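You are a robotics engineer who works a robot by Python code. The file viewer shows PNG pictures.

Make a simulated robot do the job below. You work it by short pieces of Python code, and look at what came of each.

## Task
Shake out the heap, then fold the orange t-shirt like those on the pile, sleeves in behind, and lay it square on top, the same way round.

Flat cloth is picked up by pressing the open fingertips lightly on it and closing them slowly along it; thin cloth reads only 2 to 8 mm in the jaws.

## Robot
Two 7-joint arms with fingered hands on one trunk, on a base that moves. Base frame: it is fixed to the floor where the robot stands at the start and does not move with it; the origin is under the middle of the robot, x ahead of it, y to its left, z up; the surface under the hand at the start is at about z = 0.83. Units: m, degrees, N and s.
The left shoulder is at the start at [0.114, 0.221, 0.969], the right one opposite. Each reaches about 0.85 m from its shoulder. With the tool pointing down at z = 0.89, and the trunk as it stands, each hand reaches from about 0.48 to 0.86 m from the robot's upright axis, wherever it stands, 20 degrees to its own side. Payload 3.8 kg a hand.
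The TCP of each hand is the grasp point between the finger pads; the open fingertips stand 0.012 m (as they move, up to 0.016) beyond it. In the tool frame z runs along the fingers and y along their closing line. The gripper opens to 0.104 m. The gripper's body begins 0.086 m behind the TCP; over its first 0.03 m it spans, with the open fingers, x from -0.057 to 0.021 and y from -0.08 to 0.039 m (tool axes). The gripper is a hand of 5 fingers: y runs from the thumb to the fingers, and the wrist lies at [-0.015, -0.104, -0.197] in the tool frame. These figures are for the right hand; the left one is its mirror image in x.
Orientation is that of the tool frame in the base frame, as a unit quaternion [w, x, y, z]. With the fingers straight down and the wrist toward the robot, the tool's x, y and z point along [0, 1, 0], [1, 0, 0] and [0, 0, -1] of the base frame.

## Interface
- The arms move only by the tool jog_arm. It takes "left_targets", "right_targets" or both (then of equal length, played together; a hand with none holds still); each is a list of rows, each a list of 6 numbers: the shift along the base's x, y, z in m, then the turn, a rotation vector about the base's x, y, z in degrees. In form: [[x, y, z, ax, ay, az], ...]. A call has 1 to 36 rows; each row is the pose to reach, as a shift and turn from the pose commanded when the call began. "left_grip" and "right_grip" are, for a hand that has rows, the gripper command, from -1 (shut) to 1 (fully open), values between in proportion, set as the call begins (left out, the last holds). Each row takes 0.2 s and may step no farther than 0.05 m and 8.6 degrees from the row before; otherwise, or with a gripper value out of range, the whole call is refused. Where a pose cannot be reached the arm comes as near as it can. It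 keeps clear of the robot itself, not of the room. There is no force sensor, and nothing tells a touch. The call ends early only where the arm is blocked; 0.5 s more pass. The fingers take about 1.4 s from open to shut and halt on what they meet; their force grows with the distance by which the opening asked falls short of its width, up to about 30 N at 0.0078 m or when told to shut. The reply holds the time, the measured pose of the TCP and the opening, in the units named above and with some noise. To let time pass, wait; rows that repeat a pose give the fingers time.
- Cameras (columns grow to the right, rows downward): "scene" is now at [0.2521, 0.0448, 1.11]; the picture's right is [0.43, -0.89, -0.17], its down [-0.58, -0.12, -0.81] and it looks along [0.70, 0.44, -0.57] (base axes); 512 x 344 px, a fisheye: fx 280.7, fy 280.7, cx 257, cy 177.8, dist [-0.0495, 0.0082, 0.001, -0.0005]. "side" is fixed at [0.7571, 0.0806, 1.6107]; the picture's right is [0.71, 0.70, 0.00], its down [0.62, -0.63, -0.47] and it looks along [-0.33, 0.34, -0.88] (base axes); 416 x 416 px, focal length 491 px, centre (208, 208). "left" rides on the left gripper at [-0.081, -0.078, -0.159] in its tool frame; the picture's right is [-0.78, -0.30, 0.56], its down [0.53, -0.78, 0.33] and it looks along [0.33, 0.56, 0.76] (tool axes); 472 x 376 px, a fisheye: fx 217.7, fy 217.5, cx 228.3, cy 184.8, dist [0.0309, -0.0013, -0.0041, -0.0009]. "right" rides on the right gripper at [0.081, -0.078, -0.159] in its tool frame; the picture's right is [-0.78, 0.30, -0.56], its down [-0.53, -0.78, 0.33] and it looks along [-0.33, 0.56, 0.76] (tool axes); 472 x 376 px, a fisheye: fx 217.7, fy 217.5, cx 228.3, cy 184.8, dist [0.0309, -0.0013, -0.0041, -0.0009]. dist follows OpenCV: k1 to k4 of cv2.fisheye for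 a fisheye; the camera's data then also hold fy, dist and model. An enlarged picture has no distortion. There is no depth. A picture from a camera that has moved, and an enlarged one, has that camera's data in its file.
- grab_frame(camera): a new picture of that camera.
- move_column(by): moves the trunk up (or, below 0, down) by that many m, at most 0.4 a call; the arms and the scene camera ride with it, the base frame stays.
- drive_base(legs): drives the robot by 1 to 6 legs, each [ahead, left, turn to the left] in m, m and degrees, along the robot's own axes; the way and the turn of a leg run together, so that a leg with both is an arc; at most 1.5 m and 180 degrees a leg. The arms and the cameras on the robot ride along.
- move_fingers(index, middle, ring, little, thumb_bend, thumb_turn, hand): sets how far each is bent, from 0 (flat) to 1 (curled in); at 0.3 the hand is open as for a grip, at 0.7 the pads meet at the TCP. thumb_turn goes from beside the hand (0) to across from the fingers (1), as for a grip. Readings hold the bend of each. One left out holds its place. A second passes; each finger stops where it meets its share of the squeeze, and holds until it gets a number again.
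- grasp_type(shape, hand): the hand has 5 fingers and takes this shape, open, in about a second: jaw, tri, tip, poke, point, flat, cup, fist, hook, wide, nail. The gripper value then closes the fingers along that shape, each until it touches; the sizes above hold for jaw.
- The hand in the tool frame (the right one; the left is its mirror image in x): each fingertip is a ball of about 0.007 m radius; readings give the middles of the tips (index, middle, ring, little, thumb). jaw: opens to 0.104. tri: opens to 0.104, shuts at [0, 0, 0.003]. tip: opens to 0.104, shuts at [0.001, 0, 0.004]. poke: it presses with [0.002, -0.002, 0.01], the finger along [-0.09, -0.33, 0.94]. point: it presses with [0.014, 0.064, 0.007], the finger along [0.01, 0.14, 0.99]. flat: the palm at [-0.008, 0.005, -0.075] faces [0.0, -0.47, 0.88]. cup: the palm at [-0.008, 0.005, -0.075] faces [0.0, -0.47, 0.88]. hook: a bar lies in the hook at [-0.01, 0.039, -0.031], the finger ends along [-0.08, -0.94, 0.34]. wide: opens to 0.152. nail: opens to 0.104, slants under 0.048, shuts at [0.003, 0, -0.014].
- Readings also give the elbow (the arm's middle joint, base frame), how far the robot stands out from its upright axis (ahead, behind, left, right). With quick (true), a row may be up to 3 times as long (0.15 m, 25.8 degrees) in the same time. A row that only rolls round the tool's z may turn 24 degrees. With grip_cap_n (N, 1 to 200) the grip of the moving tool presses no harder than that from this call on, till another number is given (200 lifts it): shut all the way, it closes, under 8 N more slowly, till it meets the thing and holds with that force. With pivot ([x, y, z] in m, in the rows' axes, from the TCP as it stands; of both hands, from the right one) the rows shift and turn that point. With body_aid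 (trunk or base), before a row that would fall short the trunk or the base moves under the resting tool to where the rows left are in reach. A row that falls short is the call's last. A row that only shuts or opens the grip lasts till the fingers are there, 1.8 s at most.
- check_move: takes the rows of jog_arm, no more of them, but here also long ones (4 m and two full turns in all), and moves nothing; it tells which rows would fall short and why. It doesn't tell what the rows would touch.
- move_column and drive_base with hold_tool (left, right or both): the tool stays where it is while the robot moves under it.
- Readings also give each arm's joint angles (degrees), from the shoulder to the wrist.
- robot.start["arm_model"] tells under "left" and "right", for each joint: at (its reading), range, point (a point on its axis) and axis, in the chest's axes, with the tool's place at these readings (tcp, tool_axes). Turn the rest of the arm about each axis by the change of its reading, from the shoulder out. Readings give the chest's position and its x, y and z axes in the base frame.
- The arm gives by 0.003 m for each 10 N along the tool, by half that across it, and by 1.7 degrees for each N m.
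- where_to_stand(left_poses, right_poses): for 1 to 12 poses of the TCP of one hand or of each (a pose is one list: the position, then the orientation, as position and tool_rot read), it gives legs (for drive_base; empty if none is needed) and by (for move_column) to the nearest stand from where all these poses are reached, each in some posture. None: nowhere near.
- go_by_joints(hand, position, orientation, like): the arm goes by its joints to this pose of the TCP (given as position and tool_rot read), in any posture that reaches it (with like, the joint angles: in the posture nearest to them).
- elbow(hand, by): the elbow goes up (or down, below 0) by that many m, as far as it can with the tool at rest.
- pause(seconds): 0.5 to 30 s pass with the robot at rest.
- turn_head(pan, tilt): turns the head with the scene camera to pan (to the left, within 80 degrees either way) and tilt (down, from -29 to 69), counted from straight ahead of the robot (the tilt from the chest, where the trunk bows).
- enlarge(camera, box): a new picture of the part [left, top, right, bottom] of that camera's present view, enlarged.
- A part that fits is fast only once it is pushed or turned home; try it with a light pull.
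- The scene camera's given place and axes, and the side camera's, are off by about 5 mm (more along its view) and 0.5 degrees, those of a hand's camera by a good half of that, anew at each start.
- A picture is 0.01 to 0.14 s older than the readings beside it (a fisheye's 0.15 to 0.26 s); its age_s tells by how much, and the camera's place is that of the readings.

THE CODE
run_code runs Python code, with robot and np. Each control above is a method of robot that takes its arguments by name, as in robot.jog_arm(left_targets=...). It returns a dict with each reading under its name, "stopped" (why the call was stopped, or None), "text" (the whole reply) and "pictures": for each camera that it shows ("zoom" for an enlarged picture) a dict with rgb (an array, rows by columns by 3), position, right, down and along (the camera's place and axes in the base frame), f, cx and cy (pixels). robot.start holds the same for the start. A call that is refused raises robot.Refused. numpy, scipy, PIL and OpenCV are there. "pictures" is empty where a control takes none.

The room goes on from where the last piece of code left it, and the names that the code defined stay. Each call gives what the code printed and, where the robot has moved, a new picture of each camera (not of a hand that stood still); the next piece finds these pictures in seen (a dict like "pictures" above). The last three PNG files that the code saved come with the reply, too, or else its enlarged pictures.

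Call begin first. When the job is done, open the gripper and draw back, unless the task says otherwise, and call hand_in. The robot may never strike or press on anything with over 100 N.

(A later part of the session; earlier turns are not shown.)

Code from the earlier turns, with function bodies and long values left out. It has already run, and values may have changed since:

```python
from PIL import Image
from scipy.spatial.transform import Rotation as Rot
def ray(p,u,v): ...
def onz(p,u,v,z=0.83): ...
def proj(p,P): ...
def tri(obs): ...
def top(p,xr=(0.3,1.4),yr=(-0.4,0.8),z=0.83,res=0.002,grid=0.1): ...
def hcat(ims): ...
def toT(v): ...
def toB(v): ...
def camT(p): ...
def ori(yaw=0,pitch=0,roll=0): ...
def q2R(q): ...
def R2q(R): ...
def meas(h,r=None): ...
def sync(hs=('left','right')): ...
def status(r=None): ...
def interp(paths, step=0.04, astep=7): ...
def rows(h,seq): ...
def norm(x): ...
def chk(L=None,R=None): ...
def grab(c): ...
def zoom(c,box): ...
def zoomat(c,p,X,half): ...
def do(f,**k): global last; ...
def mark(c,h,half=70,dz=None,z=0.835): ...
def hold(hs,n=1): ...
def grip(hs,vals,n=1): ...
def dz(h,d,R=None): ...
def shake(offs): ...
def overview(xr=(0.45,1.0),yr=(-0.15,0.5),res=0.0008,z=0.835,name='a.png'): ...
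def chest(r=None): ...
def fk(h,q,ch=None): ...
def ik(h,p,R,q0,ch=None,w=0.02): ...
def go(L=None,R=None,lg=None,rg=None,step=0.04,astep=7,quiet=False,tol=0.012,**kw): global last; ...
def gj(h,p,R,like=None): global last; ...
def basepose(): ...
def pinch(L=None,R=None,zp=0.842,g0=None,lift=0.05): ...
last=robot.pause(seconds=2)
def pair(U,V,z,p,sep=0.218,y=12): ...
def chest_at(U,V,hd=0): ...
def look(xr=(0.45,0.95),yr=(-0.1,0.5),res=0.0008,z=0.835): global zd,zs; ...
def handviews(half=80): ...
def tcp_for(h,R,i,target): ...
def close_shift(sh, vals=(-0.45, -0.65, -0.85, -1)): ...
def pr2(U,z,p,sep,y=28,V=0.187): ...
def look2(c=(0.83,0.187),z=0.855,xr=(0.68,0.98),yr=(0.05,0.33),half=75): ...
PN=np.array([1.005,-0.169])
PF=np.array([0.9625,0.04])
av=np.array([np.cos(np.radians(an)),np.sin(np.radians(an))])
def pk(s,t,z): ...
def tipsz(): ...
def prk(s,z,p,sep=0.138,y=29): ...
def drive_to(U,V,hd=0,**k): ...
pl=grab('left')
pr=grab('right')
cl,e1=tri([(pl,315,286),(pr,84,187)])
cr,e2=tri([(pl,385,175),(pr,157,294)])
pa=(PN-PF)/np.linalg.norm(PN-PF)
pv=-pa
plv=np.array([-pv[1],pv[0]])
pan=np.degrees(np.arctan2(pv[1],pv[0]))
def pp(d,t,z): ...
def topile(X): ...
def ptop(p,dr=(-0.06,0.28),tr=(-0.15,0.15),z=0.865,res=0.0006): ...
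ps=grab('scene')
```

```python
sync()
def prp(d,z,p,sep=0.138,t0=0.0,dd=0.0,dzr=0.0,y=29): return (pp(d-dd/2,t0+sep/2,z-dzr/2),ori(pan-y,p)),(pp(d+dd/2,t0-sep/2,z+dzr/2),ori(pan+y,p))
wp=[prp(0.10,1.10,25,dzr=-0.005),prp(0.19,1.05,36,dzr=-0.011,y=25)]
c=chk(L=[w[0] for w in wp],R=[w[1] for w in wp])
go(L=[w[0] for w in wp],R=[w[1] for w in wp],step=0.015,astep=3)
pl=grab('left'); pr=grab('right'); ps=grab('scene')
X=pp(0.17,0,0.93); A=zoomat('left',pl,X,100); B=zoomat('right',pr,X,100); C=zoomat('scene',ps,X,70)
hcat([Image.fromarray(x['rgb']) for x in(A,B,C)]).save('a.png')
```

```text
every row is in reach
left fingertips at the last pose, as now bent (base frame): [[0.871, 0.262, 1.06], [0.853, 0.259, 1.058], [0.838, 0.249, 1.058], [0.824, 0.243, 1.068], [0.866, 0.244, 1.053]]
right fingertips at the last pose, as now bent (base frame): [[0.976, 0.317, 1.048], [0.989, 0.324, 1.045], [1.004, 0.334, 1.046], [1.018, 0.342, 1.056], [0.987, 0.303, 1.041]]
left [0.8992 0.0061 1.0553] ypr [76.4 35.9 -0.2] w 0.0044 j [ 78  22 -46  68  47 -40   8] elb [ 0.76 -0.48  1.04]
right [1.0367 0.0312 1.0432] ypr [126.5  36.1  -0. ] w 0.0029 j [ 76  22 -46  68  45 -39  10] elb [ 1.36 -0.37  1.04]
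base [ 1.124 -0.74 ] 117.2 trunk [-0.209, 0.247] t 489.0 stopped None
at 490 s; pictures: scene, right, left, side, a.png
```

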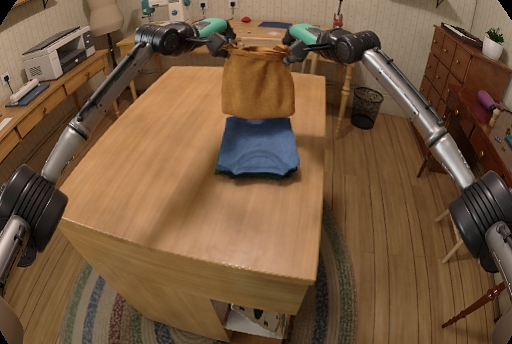

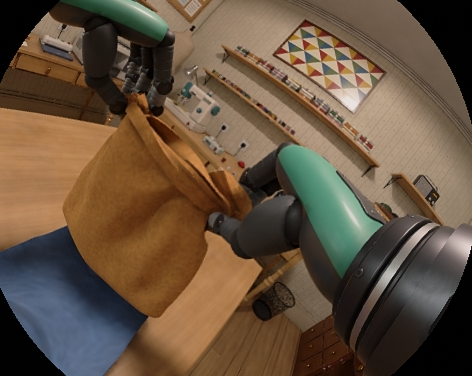

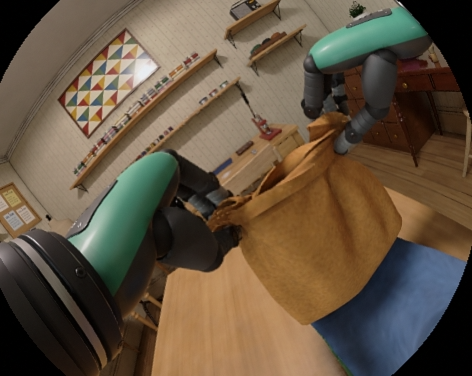

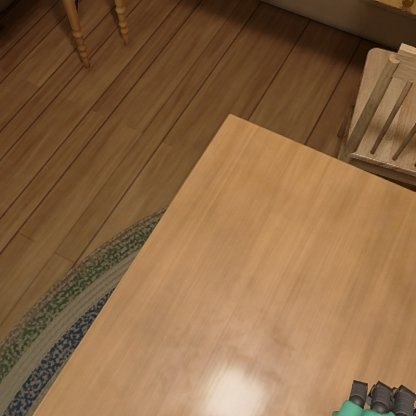

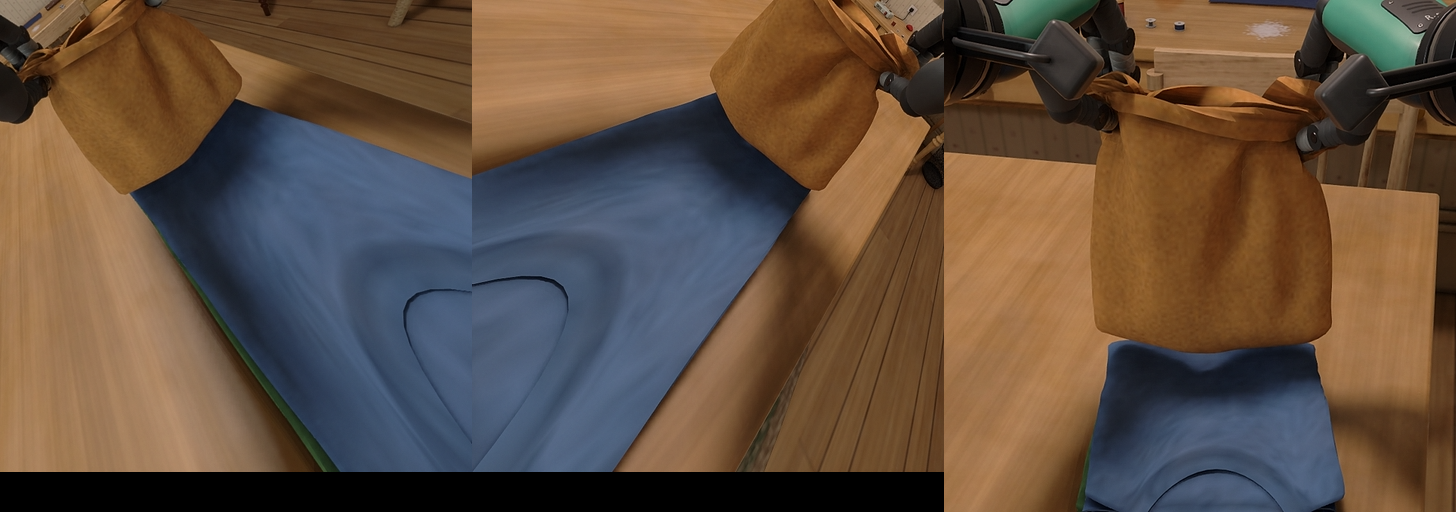

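```python
cl,e1=tri([(A,124,194),(B,711-472,76)]); cr,e2=tri([(A,241,86),(B,818-472,190)]); print(topile(cl),e1,topile(cr),e2)
cm,e=tri([(A,188,162),(B,745-472,140)]); print(topile(cm),e)
print('hands',topile(meas('left')[0]),topile(meas('right')[0]))
print('scoop',topile(tri([(A,410,293),(B,560-472,281)])[0]))
hcat([ptop(x) for x in(pl,pr,ps)]).save('b.png')
```

```text
[0.1692 0.0886 0.9014] [array([-1.5, -2.3]), array([-2.3,  1. ])] [ 0.1655 -0.0861  0.8972] [array([-4.2, -3. ]), array([-3.7,  3.6])]
[0.1681 0.0128 0.8678] [array([-2.9, -3.1]), array([-3.4,  2.2])]
hands [0.1927 0.0688 1.0553] [ 0.1899 -0.071   1.0432]
scoop [ 0.0477 -0.0029  0.8815]
at 490 s; pictures: b.png
```

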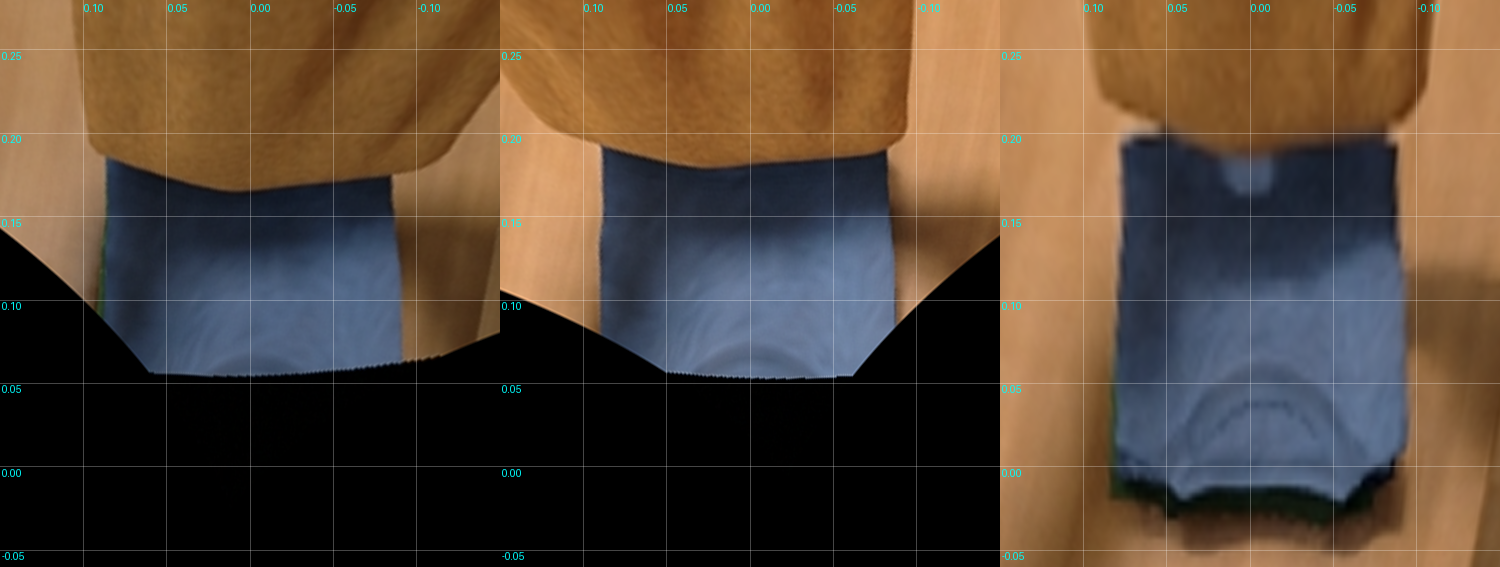

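```python
sync()
wp=[prp(0.218,1.05,38,dzr=-0.011,y=25),prp(0.218,1.022,38,dzr=-0.011,y=25),prp(0.175,1.012,40,dzr=-0.010,dd=0.002,y=24),prp(0.125,0.99,42,dzr=-0.008,dd=0.005,y=23),prp(0.088,0.958,44,dzr=-0.005,dd=0.007,y=22)]
wq=[prp(0.060,0.922,45,dzr=-0.002,dd=0.008,y=21),prp(0.048,0.90,45,dd=0.008,y=20)]
c=chk(L=[w[0] for w in wp+wq],R=[w[1] for w in wp+wq])
if 'every row' in c['text']:
    go(L=[w[0] for w in wp],R=[w[1] for w in wp],step=0.01,astep=3)
    pl=grab('left'); pr=grab('right'); ps=grab('scene')
    X=pp(0.14,0,0.9); A=zoomat('left',pl,X,100); B=zoomat('right',pr,X,100); C=zoomat('scene',ps,X,70)
    hcat([Image.fromarray(x['rgb']) for x in(A,B,C)]).save('a.png')
```

```text
every row is in reach
left fingertips at the last pose, as now bent (base frame): [[0.937, 0.13, 0.908], [0.92, 0.125, 0.905], [0.906, 0.114, 0.903], [0.892, 0.105, 0.913], [0.934, 0.113, 0.898]]
right fingertips at the last pose, as now bent (base frame): [[1.038, 0.194, 0.907], [1.051, 0.2, 0.903], [1.068, 0.209, 0.903], [1.083, 0.215, 0.913], [1.047, 0.18, 0.899]]
left [ 0.9211 -0.1018  0.9601] ypr [79.4 44.4  0.3] w 0.0043 j [ 44  30 -36 102  13 -35  31] elb [ 0.73 -0.59  0.92]
right [ 1.0543 -0.0667  0.958 ] ypr [123.3  43.8   0.3] w 0.0029 j [ 46  29 -37 100  13 -35  31] elb [ 1.42 -0.44  0.93]
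base [ 1.124 -0.74 ] 117.2 trunk [-0.209, 0.247] t 495.2 stopped None
at 495 s; pictures: scene, right, left, side, a.png
```

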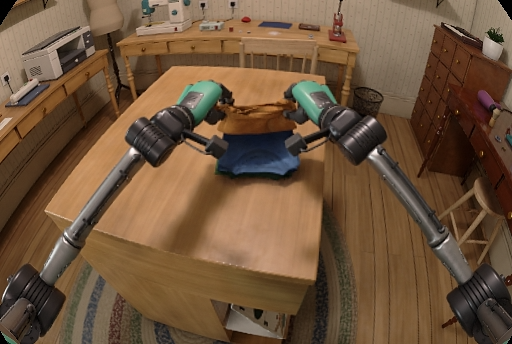

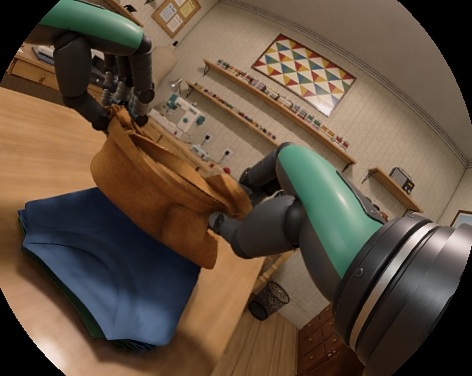

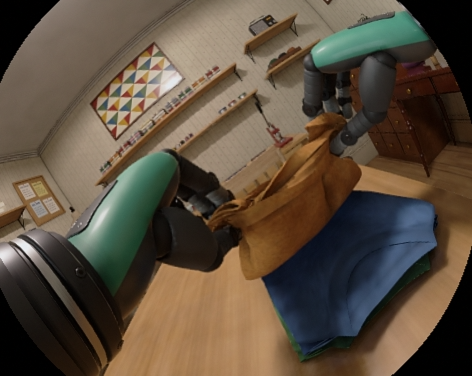

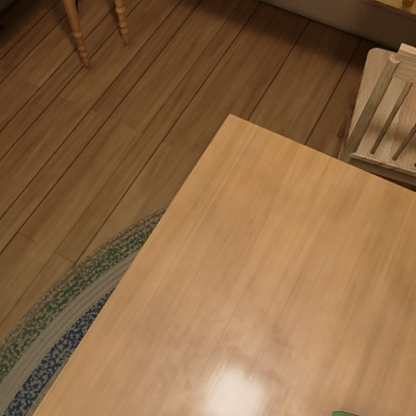

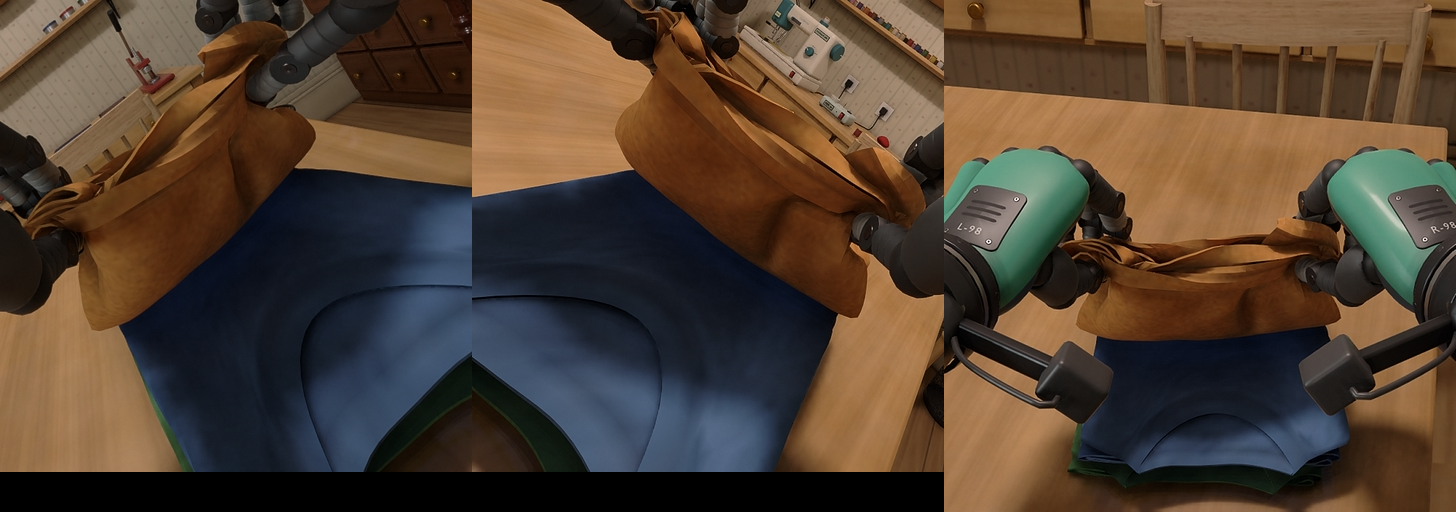

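```python
go(L=[w[0] for w in wq],R=[w[1] for w in wq],step=0.008,astep=3)
pl=grab('left'); pr=grab('right'); ps=grab('scene')
X=pp(0.08,0,0.89); A=zoomat('left',pl,X,100); B=zoomat('right',pr,X,100); C=zoomat('scene',ps,X,65)
hcat([Image.fromarray(x['rgb']) for x in(A,B,C)]).save('a.png')
ptop(C,z=0.885).save('b.png')
```

```text
left [ 0.9303 -0.1408  0.9017] ypr [81.1 45.   0.4] w 0.0043 j [ 30  29 -33 108  -1 -32  36] elb [ 0.75 -0.64  0.89]
right [ 1.0618 -0.1037  0.902 ] ypr [121.7  44.8  -0. ] w 0.0028 j [ 32  27 -34 105  -1 -32  36] elb [ 1.42 -0.49  0.89]
base [ 1.124 -0.74 ] 117.2 trunk [-0.209, 0.247] t 497.8 stopped None
at 498 s; pictures: scene, right, left, side, a.png, b.png
```

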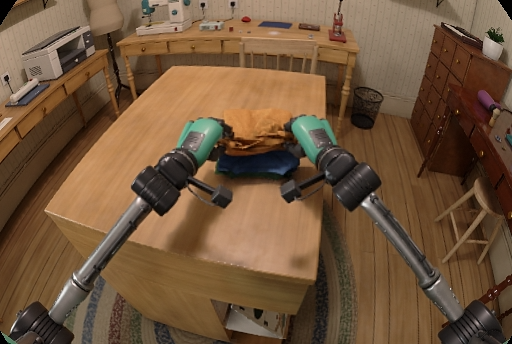

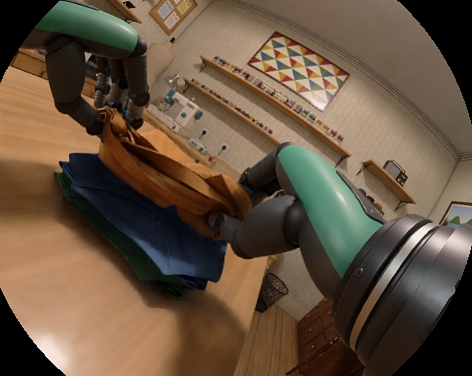

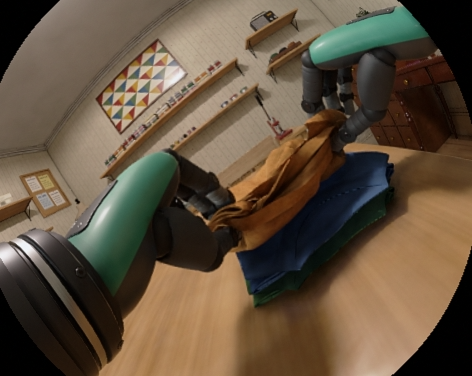

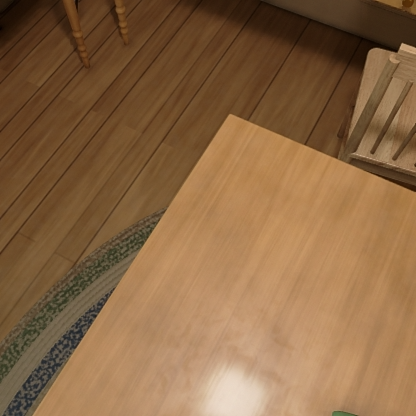

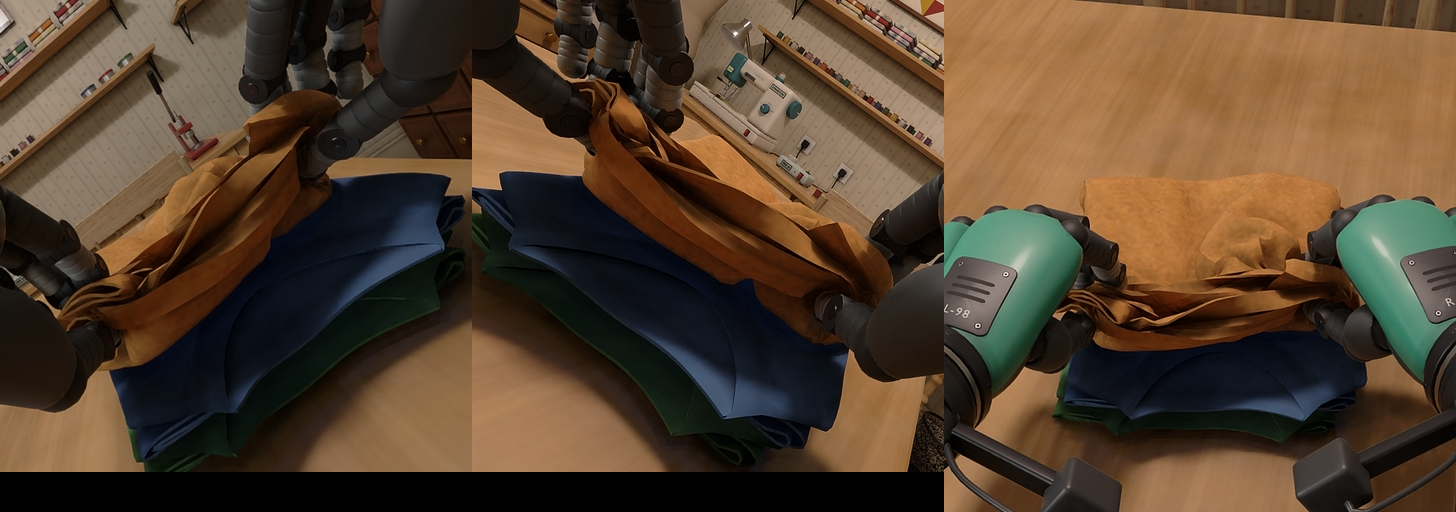

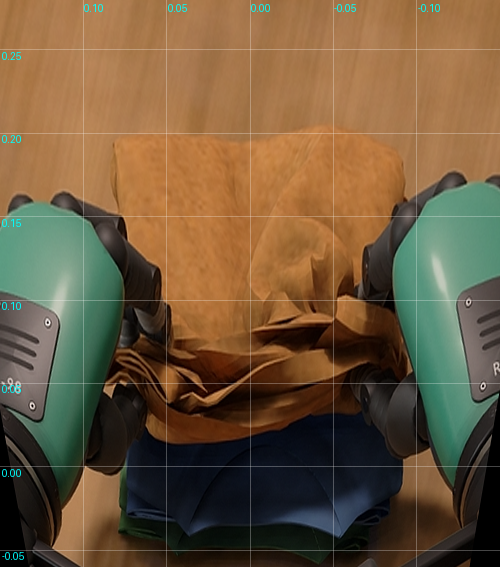

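```python
V3=lambda d,t,z: np.r_[d*pv+t*plv,z]
go(L=dz('left',V3(-0.002,0.002,-0.002)),R=dz('right',V3(-0.010,-0.004,-0.002)),step=0.003,quiet=True)
for g in(-0.75,-0.5,-0.2,0.1):
    go(L=[dz('left',V3(-0.001,0,0.004))]*2,R=[dz('right',V3(-0.001,0,0.004))]*2,lg=g,rg=g,quiet=True)
tipsz()
pl=grab('left'); pr=grab('right'); ps=grab('scene')
X=pp(0.06,0,0.89); A=zoomat('left',pl,X,100); B=zoomat('right',pr,X,100); C=zoomat('scene',ps,X,65)
hcat([Image.fromarray(x['rgb']) for x in(A,B,C)]).save('a.png')
```

```text
left [0.9296 0.9291 0.9319 0.8786] 0.0559
right [0.929  0.9298 0.9314 0.8784] 0.0557
at 502 s; pictures: scene, right, left, side, a.png
```

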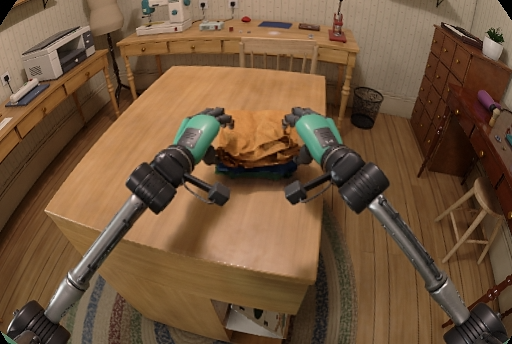

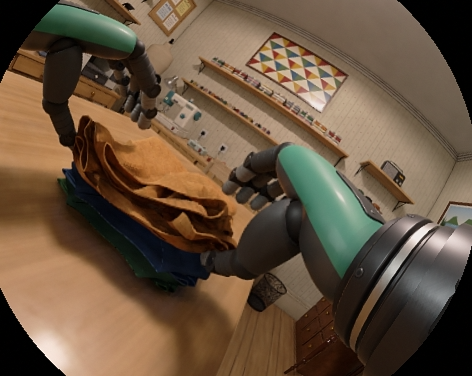

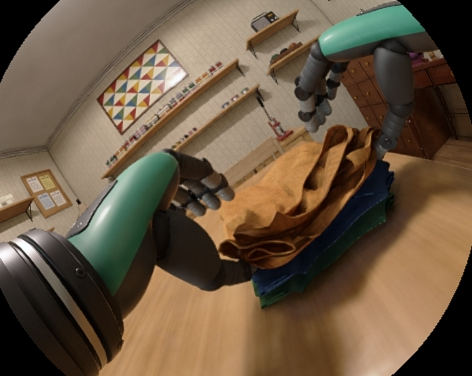

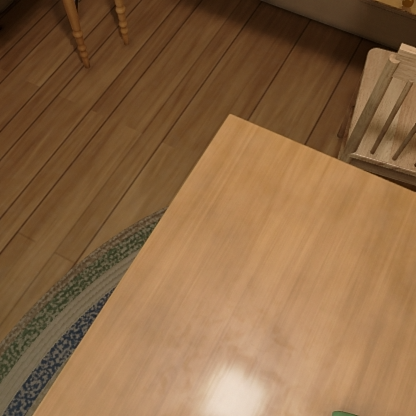

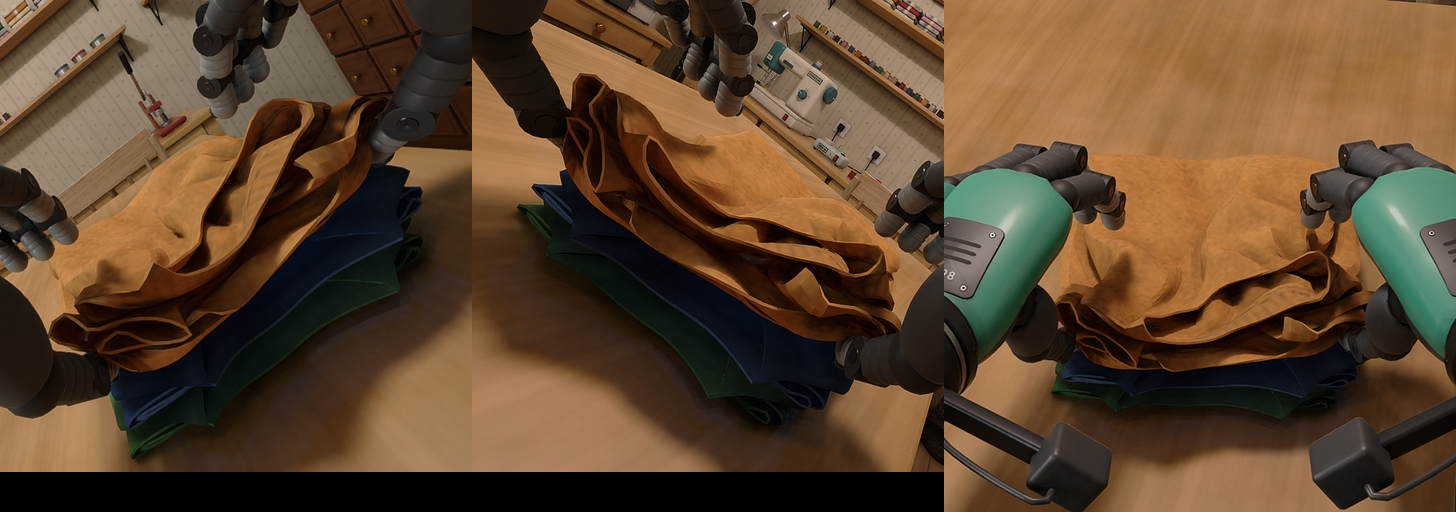

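```python
go(L=[dz('left',V3(-0.015,0.012,0)),dz('left',V3(-0.04,0.03,0.004))],R=[dz('right',V3(-0.015,-0.012,0)),dz('right',V3(-0.04,-0.03,0.004))],step=0.006,quiet=True)
go(L=[(pp(-0.02,0.14,0.99),ori(pan-20,30)),(pp(0.08,0.17,1.0),ori(pan-15,0))],R=[(pp(-0.02,-0.14,0.99),ori(pan+20,30)),(pp(0.08,-0.17,1.0),ori(pan+15,0))],step=0.025,astep=5)
def look3(z=0.885):
    global A,B,C
    X=pp(0.1,0,z); pl=grab('left'); pr=grab('right'); ps=grab('scene')
    A=zoomat('left',pl,X,90); B=zoomat('right',pr,X,90); C=zoomat('scene',ps,X,55)
    hcat([Image.fromarray(x['rgb']) for x in(A,B,C)]).save('a.png')
    hcat([ptop(x,z=z) for x in(A,B,C)]).save('b.png')
look3()
```

```text
left [ 0.8219 -0.1276  1.0002] ypr [86.5  0.   0.5] w 0.056 j [ 75  29 -39  80  47 -85  14] elb [ 0.72 -0.51  1.04]
right [ 1.1541 -0.0574  1.0008] ypr [ 1.165e+02 -1.000e-01  1.000e-01] w 0.0559 j [ 76  28 -39  79  47 -86  15] elb [ 1.4  -0.37  1.05]
base [ 1.124 -0.74 ] 117.2 trunk [-0.209, 0.247] t 507.4 stopped None
at 507 s; pictures: scene, right, left, side, a.png, b.png
```

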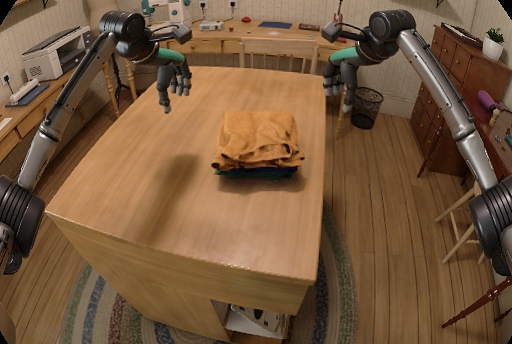

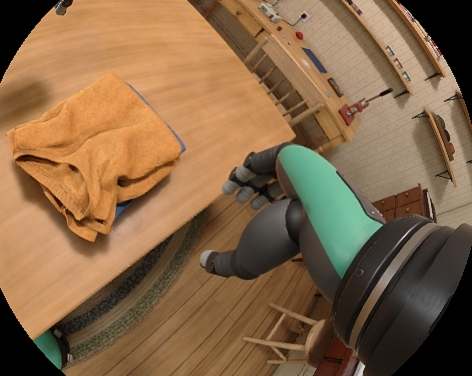

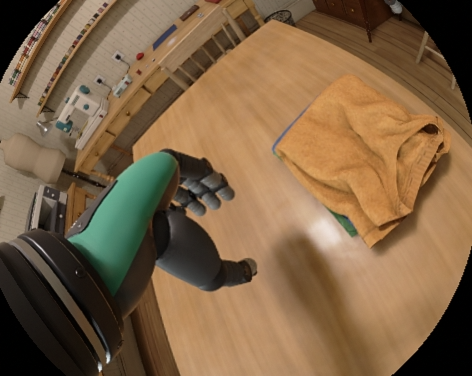

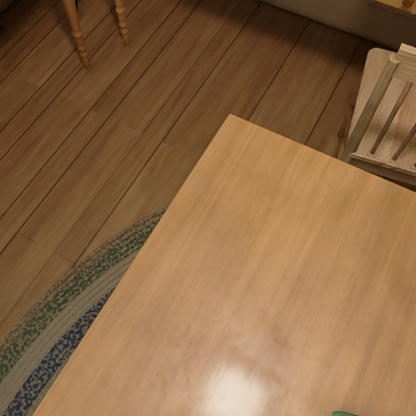

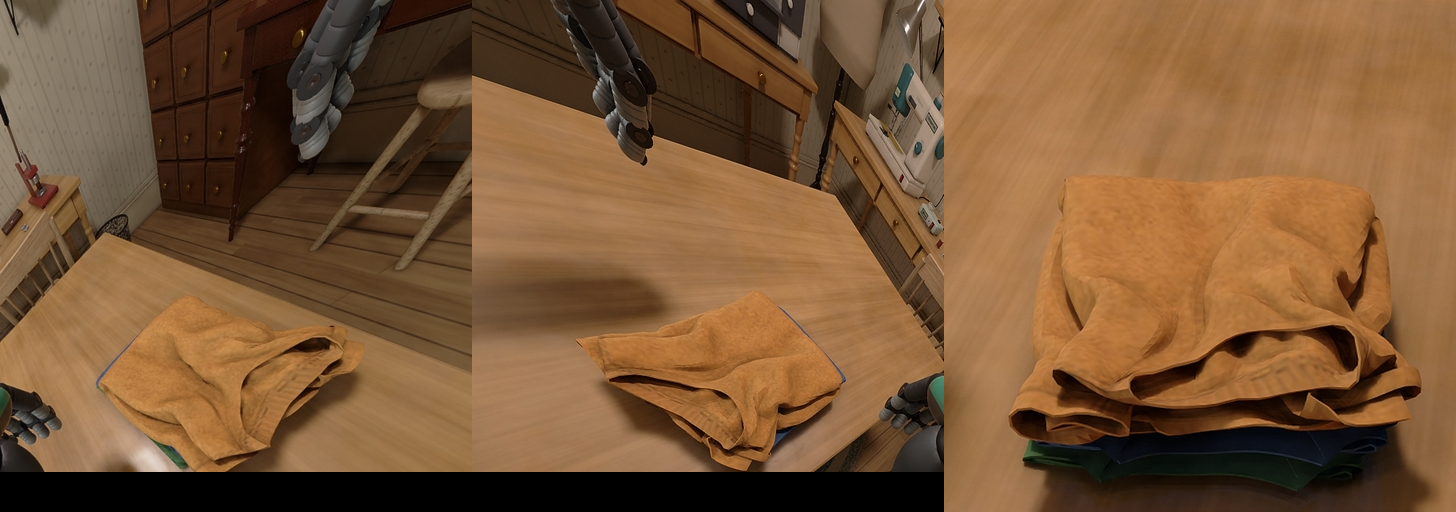

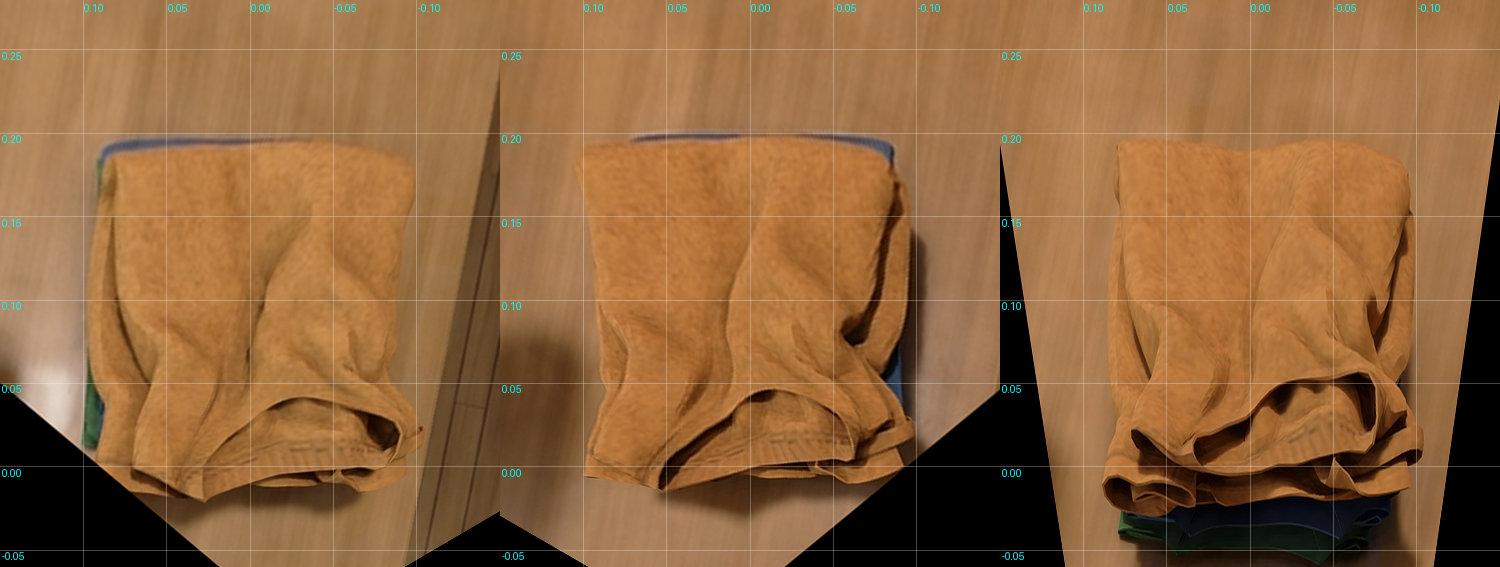

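```python
go(L=(pp(0.17,0.17,0.97),ori(pan-20,0)),R=(pp(0.17,-0.17,0.97),ori(pan+20,0)))
X=pp(0.08,0,0.89); pl=grab('left'); pr=grab('right')
A1=zoomat('left',pl,X,90); B1=zoomat('right',pr,X,90)
hcat([Image.fromarray(x['rgb']) for x in(A1,B1)]).save('a.png')
go(L=(pp(0.12,0.16,0.92),ori(pan-60,15)),R=(pp(0.12,-0.16,0.92),ori(pan+60,15)))
X=pp(0.09,0,0.88); pl=grab('left'); pr=grab('right')
A2=zoomat('left',pl,X,80); B2=zoomat('right',pr,X,80)
hcat([Image.fromarray(x['rgb']) for x in(A2,B2)]).save('b.png')
```

```text
left [ 0.8039 -0.0379  0.9697] ypr [81.5 -0.1  0. ] w 0.056 j [ 88  13 -40  38  49 -70  -8] elb [ 0.79 -0.46  1.1 ]
right [1.1404 0.0299 0.9727] ypr [121.6  -0.3   0.2] w 0.0559 j [ 88  13 -40  37  49 -70  -8] elb [ 1.32 -0.35  1.1 ]
base [ 1.124 -0.74 ] 117.2 trunk [-0.209, 0.247] t 508.6 stopped None
left [ 0.8245 -0.0841  0.9194] ypr [41.7 15.1  0.4] w 0.056 j [ 72  20 -27  48  76 -73 -56] elb [ 0.76 -0.49  1.03]
right [ 1.1394 -0.0186  0.9213] ypr [1.613e+02 1.510e+01 1.000e-01] w 0.0559 j [ 72  20 -26  47  76 -74 -56] elb [ 1.36 -0.37  1.03]
base [ 1.124 -0.74 ] 117.2 trunk [-0.209, 0.247] t 510.3 stopped None
at 510 s; pictures: scene, right, left, side, a.png, b.png
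```

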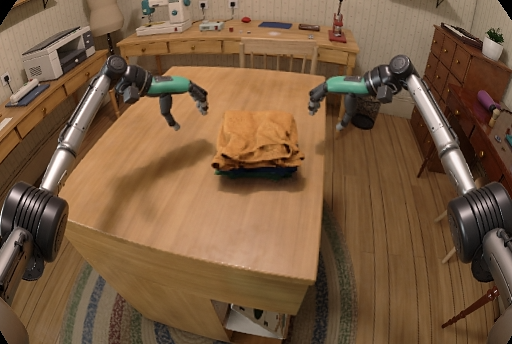

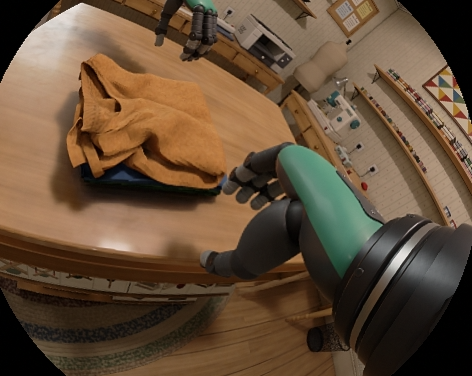

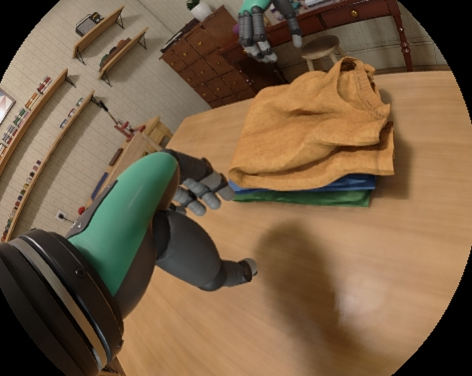

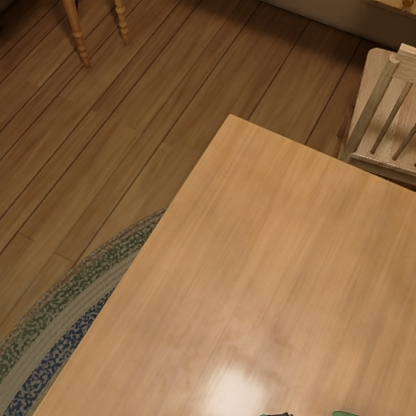

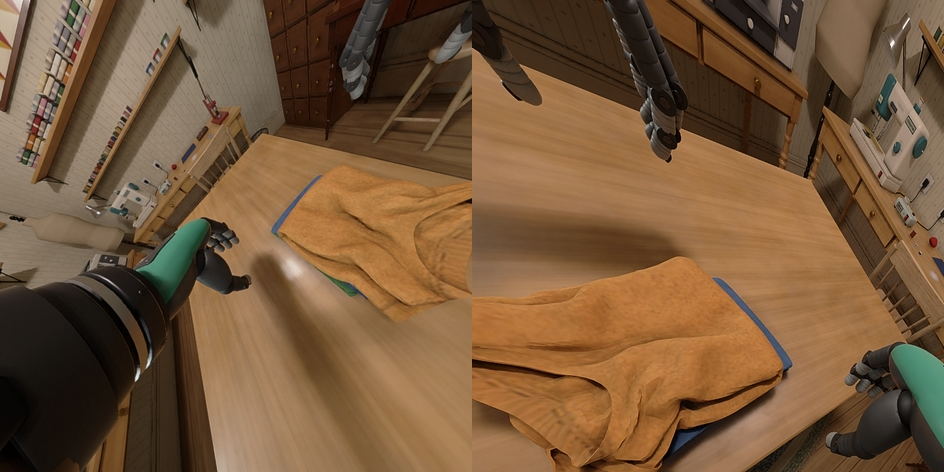

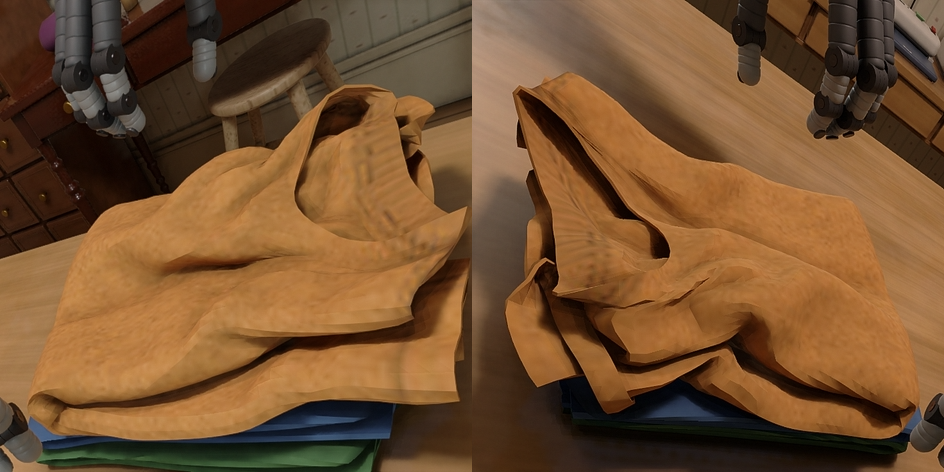

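```python
def T(*obs): 
    X,e=tri(list(obs)); return topile(X),np.round(np.abs(e).max(),1)
print('L neck',T((A2,467,208),(B2,515-472,92)))
print('L sh',T((A2,413,320),(B2,570-472,73)))
print('R neck',T((A2,393,92),(B2,556-472,293)))
print('scoop',T((A2,300,215),(B2,668-472,245)))
print('R neck via C',T((B2,556-472,293),(C,1357-944,378)),T((B2,556-472,293),(B,745-472,447)))
print('L neck via C',T((A2,467,208),(C,1135-944,401)))
go(L=(pp(0.06,0.12,0.99),ori(pan-15,-10)),R=(pp(0.06,-0.13,0.99),ori(pan+15,-10)))
X=pp(0.06,0,0.895); pl=grab('left'); pr=grab('right')
A1=zoomat('left',pl,X,90); B1=zoomat('right',pr,X,90)
hcat([Image.fromarray(x['rgb']) for x in(A1,B1)]).save('a.png')
hcat([ptop(x,z=0.895,res=0.0005) for x in(A1,B1)]).save('b.png')
```

```text
L neck (array([-0.0275,  0.0408,  0.9051]), np.float64(0.8))
L sh (array([-0.01  ,  0.0843,  0.9031]), np.float64(5.9))
R neck (array([-0.0094, -0.066 ,  0.8986]), np.float64(18.8))
scoop (array([ 0.0307, -0.0097,  0.8927]), np.float64(9.6))
R neck via C (array([-0.0043, -0.0705,  0.9027]), np.float64(0.5)) (array([ 0.0048, -0.0763,  0.9111]), np.float64(33.7))
L neck via C (array([-0.0253,  0.0317,  0.9022]), np.float64(11.4))
left [ 0.8769 -0.1347  0.9912] ypr [86.9 -9.8  0.4] w 0.056 j [ 80  21 -43  73  47 -94  18] elb [ 0.76 -0.48  1.06]
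right [ 1.1192 -0.0827  0.9906] ypr [116.2 -10.1   0. ] w 0.0559 j [ 80  20 -42  72  47 -94  17] elb [ 1.36 -0.36  1.06]
base [ 1.124 -0.74 ] 117.2 trunk [-0.209, 0.247] t 512.3 stopped None
at 512 s; pictures: scene, right, left, side, a.png, b.png
```

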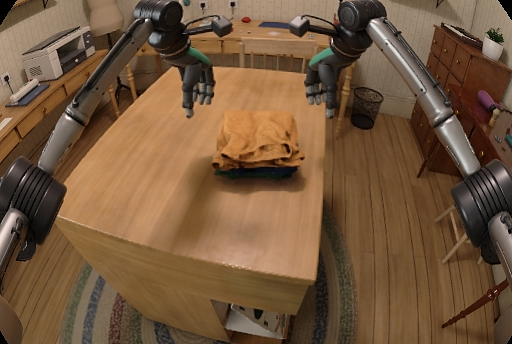

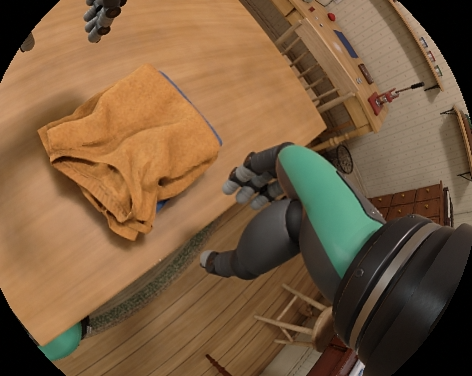

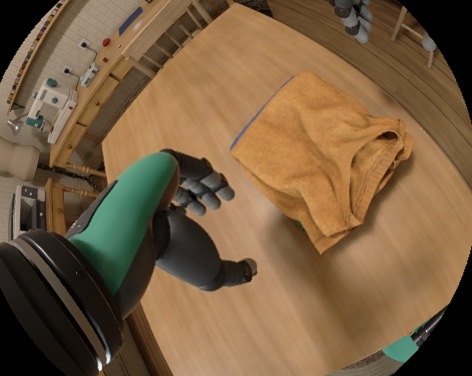

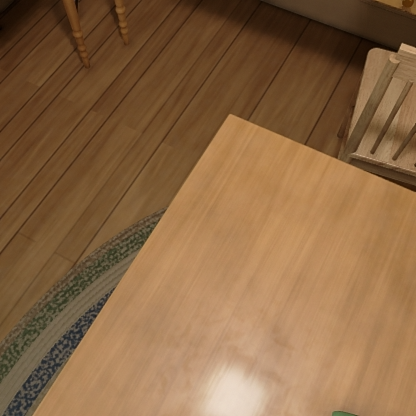

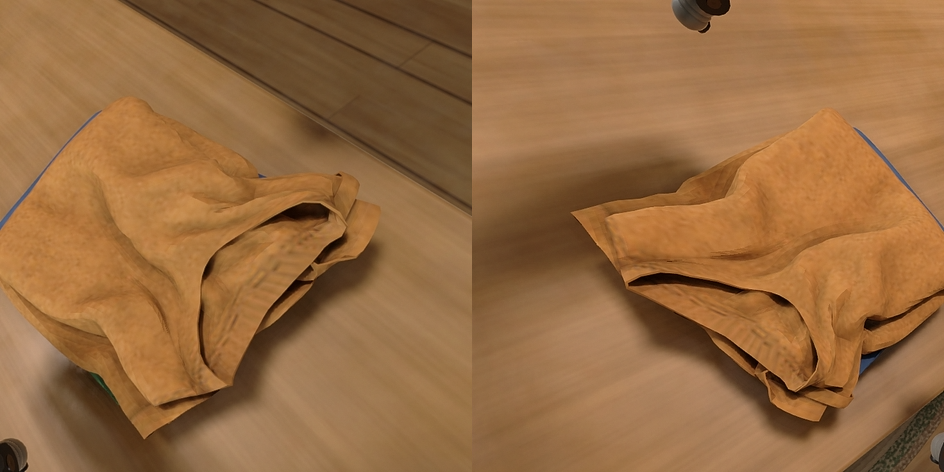

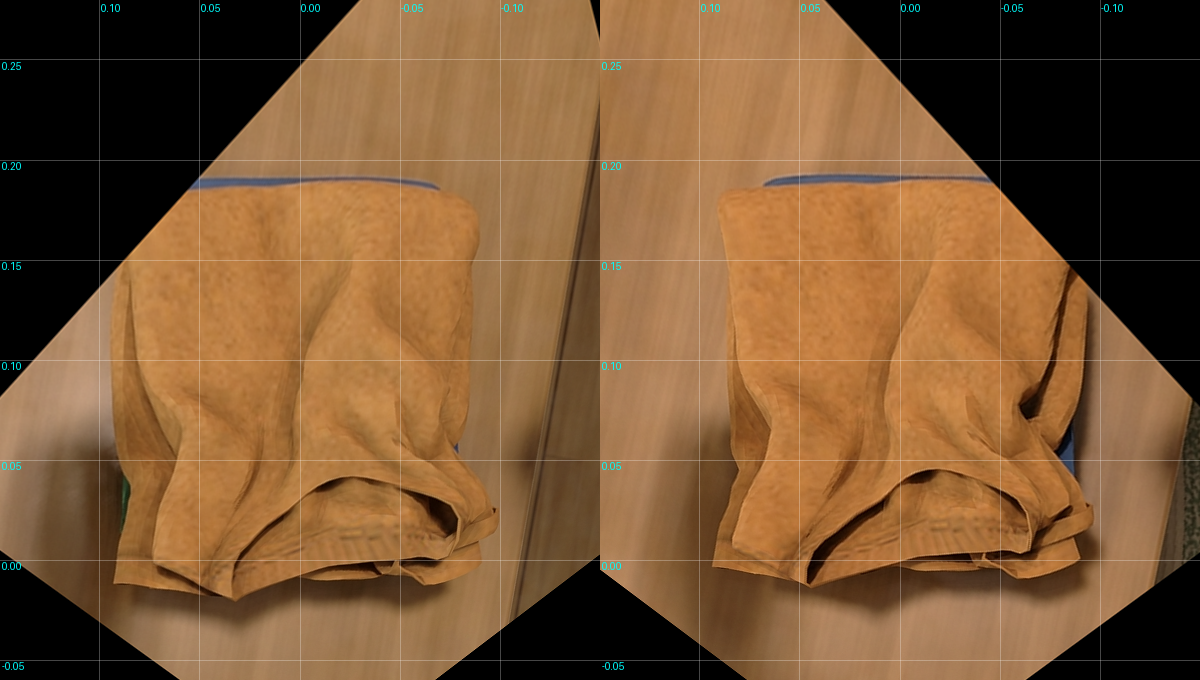

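```python
Lp=[(pp(0.145,0.03,0.95),ori(pan-45,-2)),(pp(0.145,0.025,0.915),ori(pan-45,-2))]; Rp=[(pp(0.036,-0.062,0.96),ori(pan+25,-2)),(pp(0.036,-0.062,0.93),ori(pan+25,-2))]
c=chk(L=Lp,R=Rp)
go(L=Lp,R=Rp,lg=-0.6,rg=-0.8,step=0.025)
a=mark('right','right',55,z=0.9)
go(L=(pp(0.145,0.025,0.887),ori(pan-45,-2)),R=(pp(0.036,-0.062,0.900),ori(pan+25,-2)),step=0.004); tipsz()
go(R=dz('right',V3(-0.024,0.006,0)),step=0.004)
go(R=dz('right',[0,0,0.045]),L=dz('left',[0,0,0.045]),step=0.01,quiet=True)
def look4(z=0.893):
    global A1,B1,C
    go(L=(pp(0.06,0.12,0.99),ori(pan-15,-10)),R=(pp(0.06,-0.13,0.99),ori(pan+15,-10)),quiet=True)
    X=pp(0.07,0,z); pl=grab('left'); pr=grab('right'); ps=grab('scene')
    A1=zoomat('left',pl,X,95); B1=zoomat('right',pr,X,95); C=zoomat('scene',ps,pp(0.1,0,0.88),55)
    hcat([Image.fromarray(x['rgb']) for x in(A1,B1,C)]).save('a.png')
    hcat([ptop(x,z=z,res=0.0005) for x in(A1,B1)]).save('b.png')
look4(); a.save('c.png')
```

```text
left hand would fall short: row 2 (row 2: the arm is stretched; short by 0.012 m and 0.0 degrees; another posture of the arm reaches the last pose; with body_aid the robot looks for a place from which the rows are in reach)
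left fingertips at the last pose, as now bent (base frame): [[0.943, 0.258, 0.91], [0.927, 0.263, 0.91], [0.911, 0.268, 0.914], [0.897, 0.275, 0.926], [0.915, 0.19, 0.914]]
right fingertips at the last pose, as now bent (base frame): [[1.02, 0.186, 0.925], [1.03, 0.2, 0.925], [1.04, 0.214, 0.929], [1.047, 0.227, 0.941], [1.081, 0.147, 0.929]]
left [ 0.9525 -0.0346  0.9145] ypr [56.7 -1.9  0.4] w 0.0207 j [ 93  -6 -43  12  61 -63 -35] elb [ 0.89 -0.44  1.12]
right [ 1.0584 -0.1215  0.9302] ypr [126.5  -2.4   0.3] w 0.0096 j [ 68  21 -44  85  44 -83  17] elb [ 1.36 -0.38  1.  ]
base [ 1.124 -0.74 ] 117.2 trunk [-0.209, 0.247] t 514.5 stopped None
left [ 0.9516 -0.0347  0.8923] ypr [56.9 -1.7  0.6] w 0.0216 j [  98   -5 -117   11  137  -54  -37] elb [ 0.89 -0.44  1.11]
right [ 1.0589 -0.1218  0.9005] ypr [126.4  -1.9   0.2] w 0.0096 j [ 66  22 -46  86  43 -79  18] elb [ 1.37 -0.39  0.99]
base [ 1.124 -0.74 ] 117.2 trunk [-0.209, 0.247] t 518.1 stopped None
left [0.8812 0.8819 0.8847 0.8837] 0.0216
right [0.8885 0.889  0.8921 0.8906] 0.0096
left [ 0.9513 -0.0347  0.8923] ypr [56.9 -1.7  0.6] w 0.0228 j [  98   -5 -117   11  137  -54  -37] elb [ 0.89 -0.44  1.11]
right [ 1.0577 -0.1453  0.9014] ypr [126.4  -1.9   0. ] w 0.0095 j [ 63  24 -46  92  42 -81  21] elb [ 1.38 -0.39  0.99]
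base [ 1.124 -0.74 ] 117.2 trunk [-0.209, 0.247] t 520.0 stopped None
at 523 s; pictures: scene, right, left, side, a.png, b.png, c.png
```

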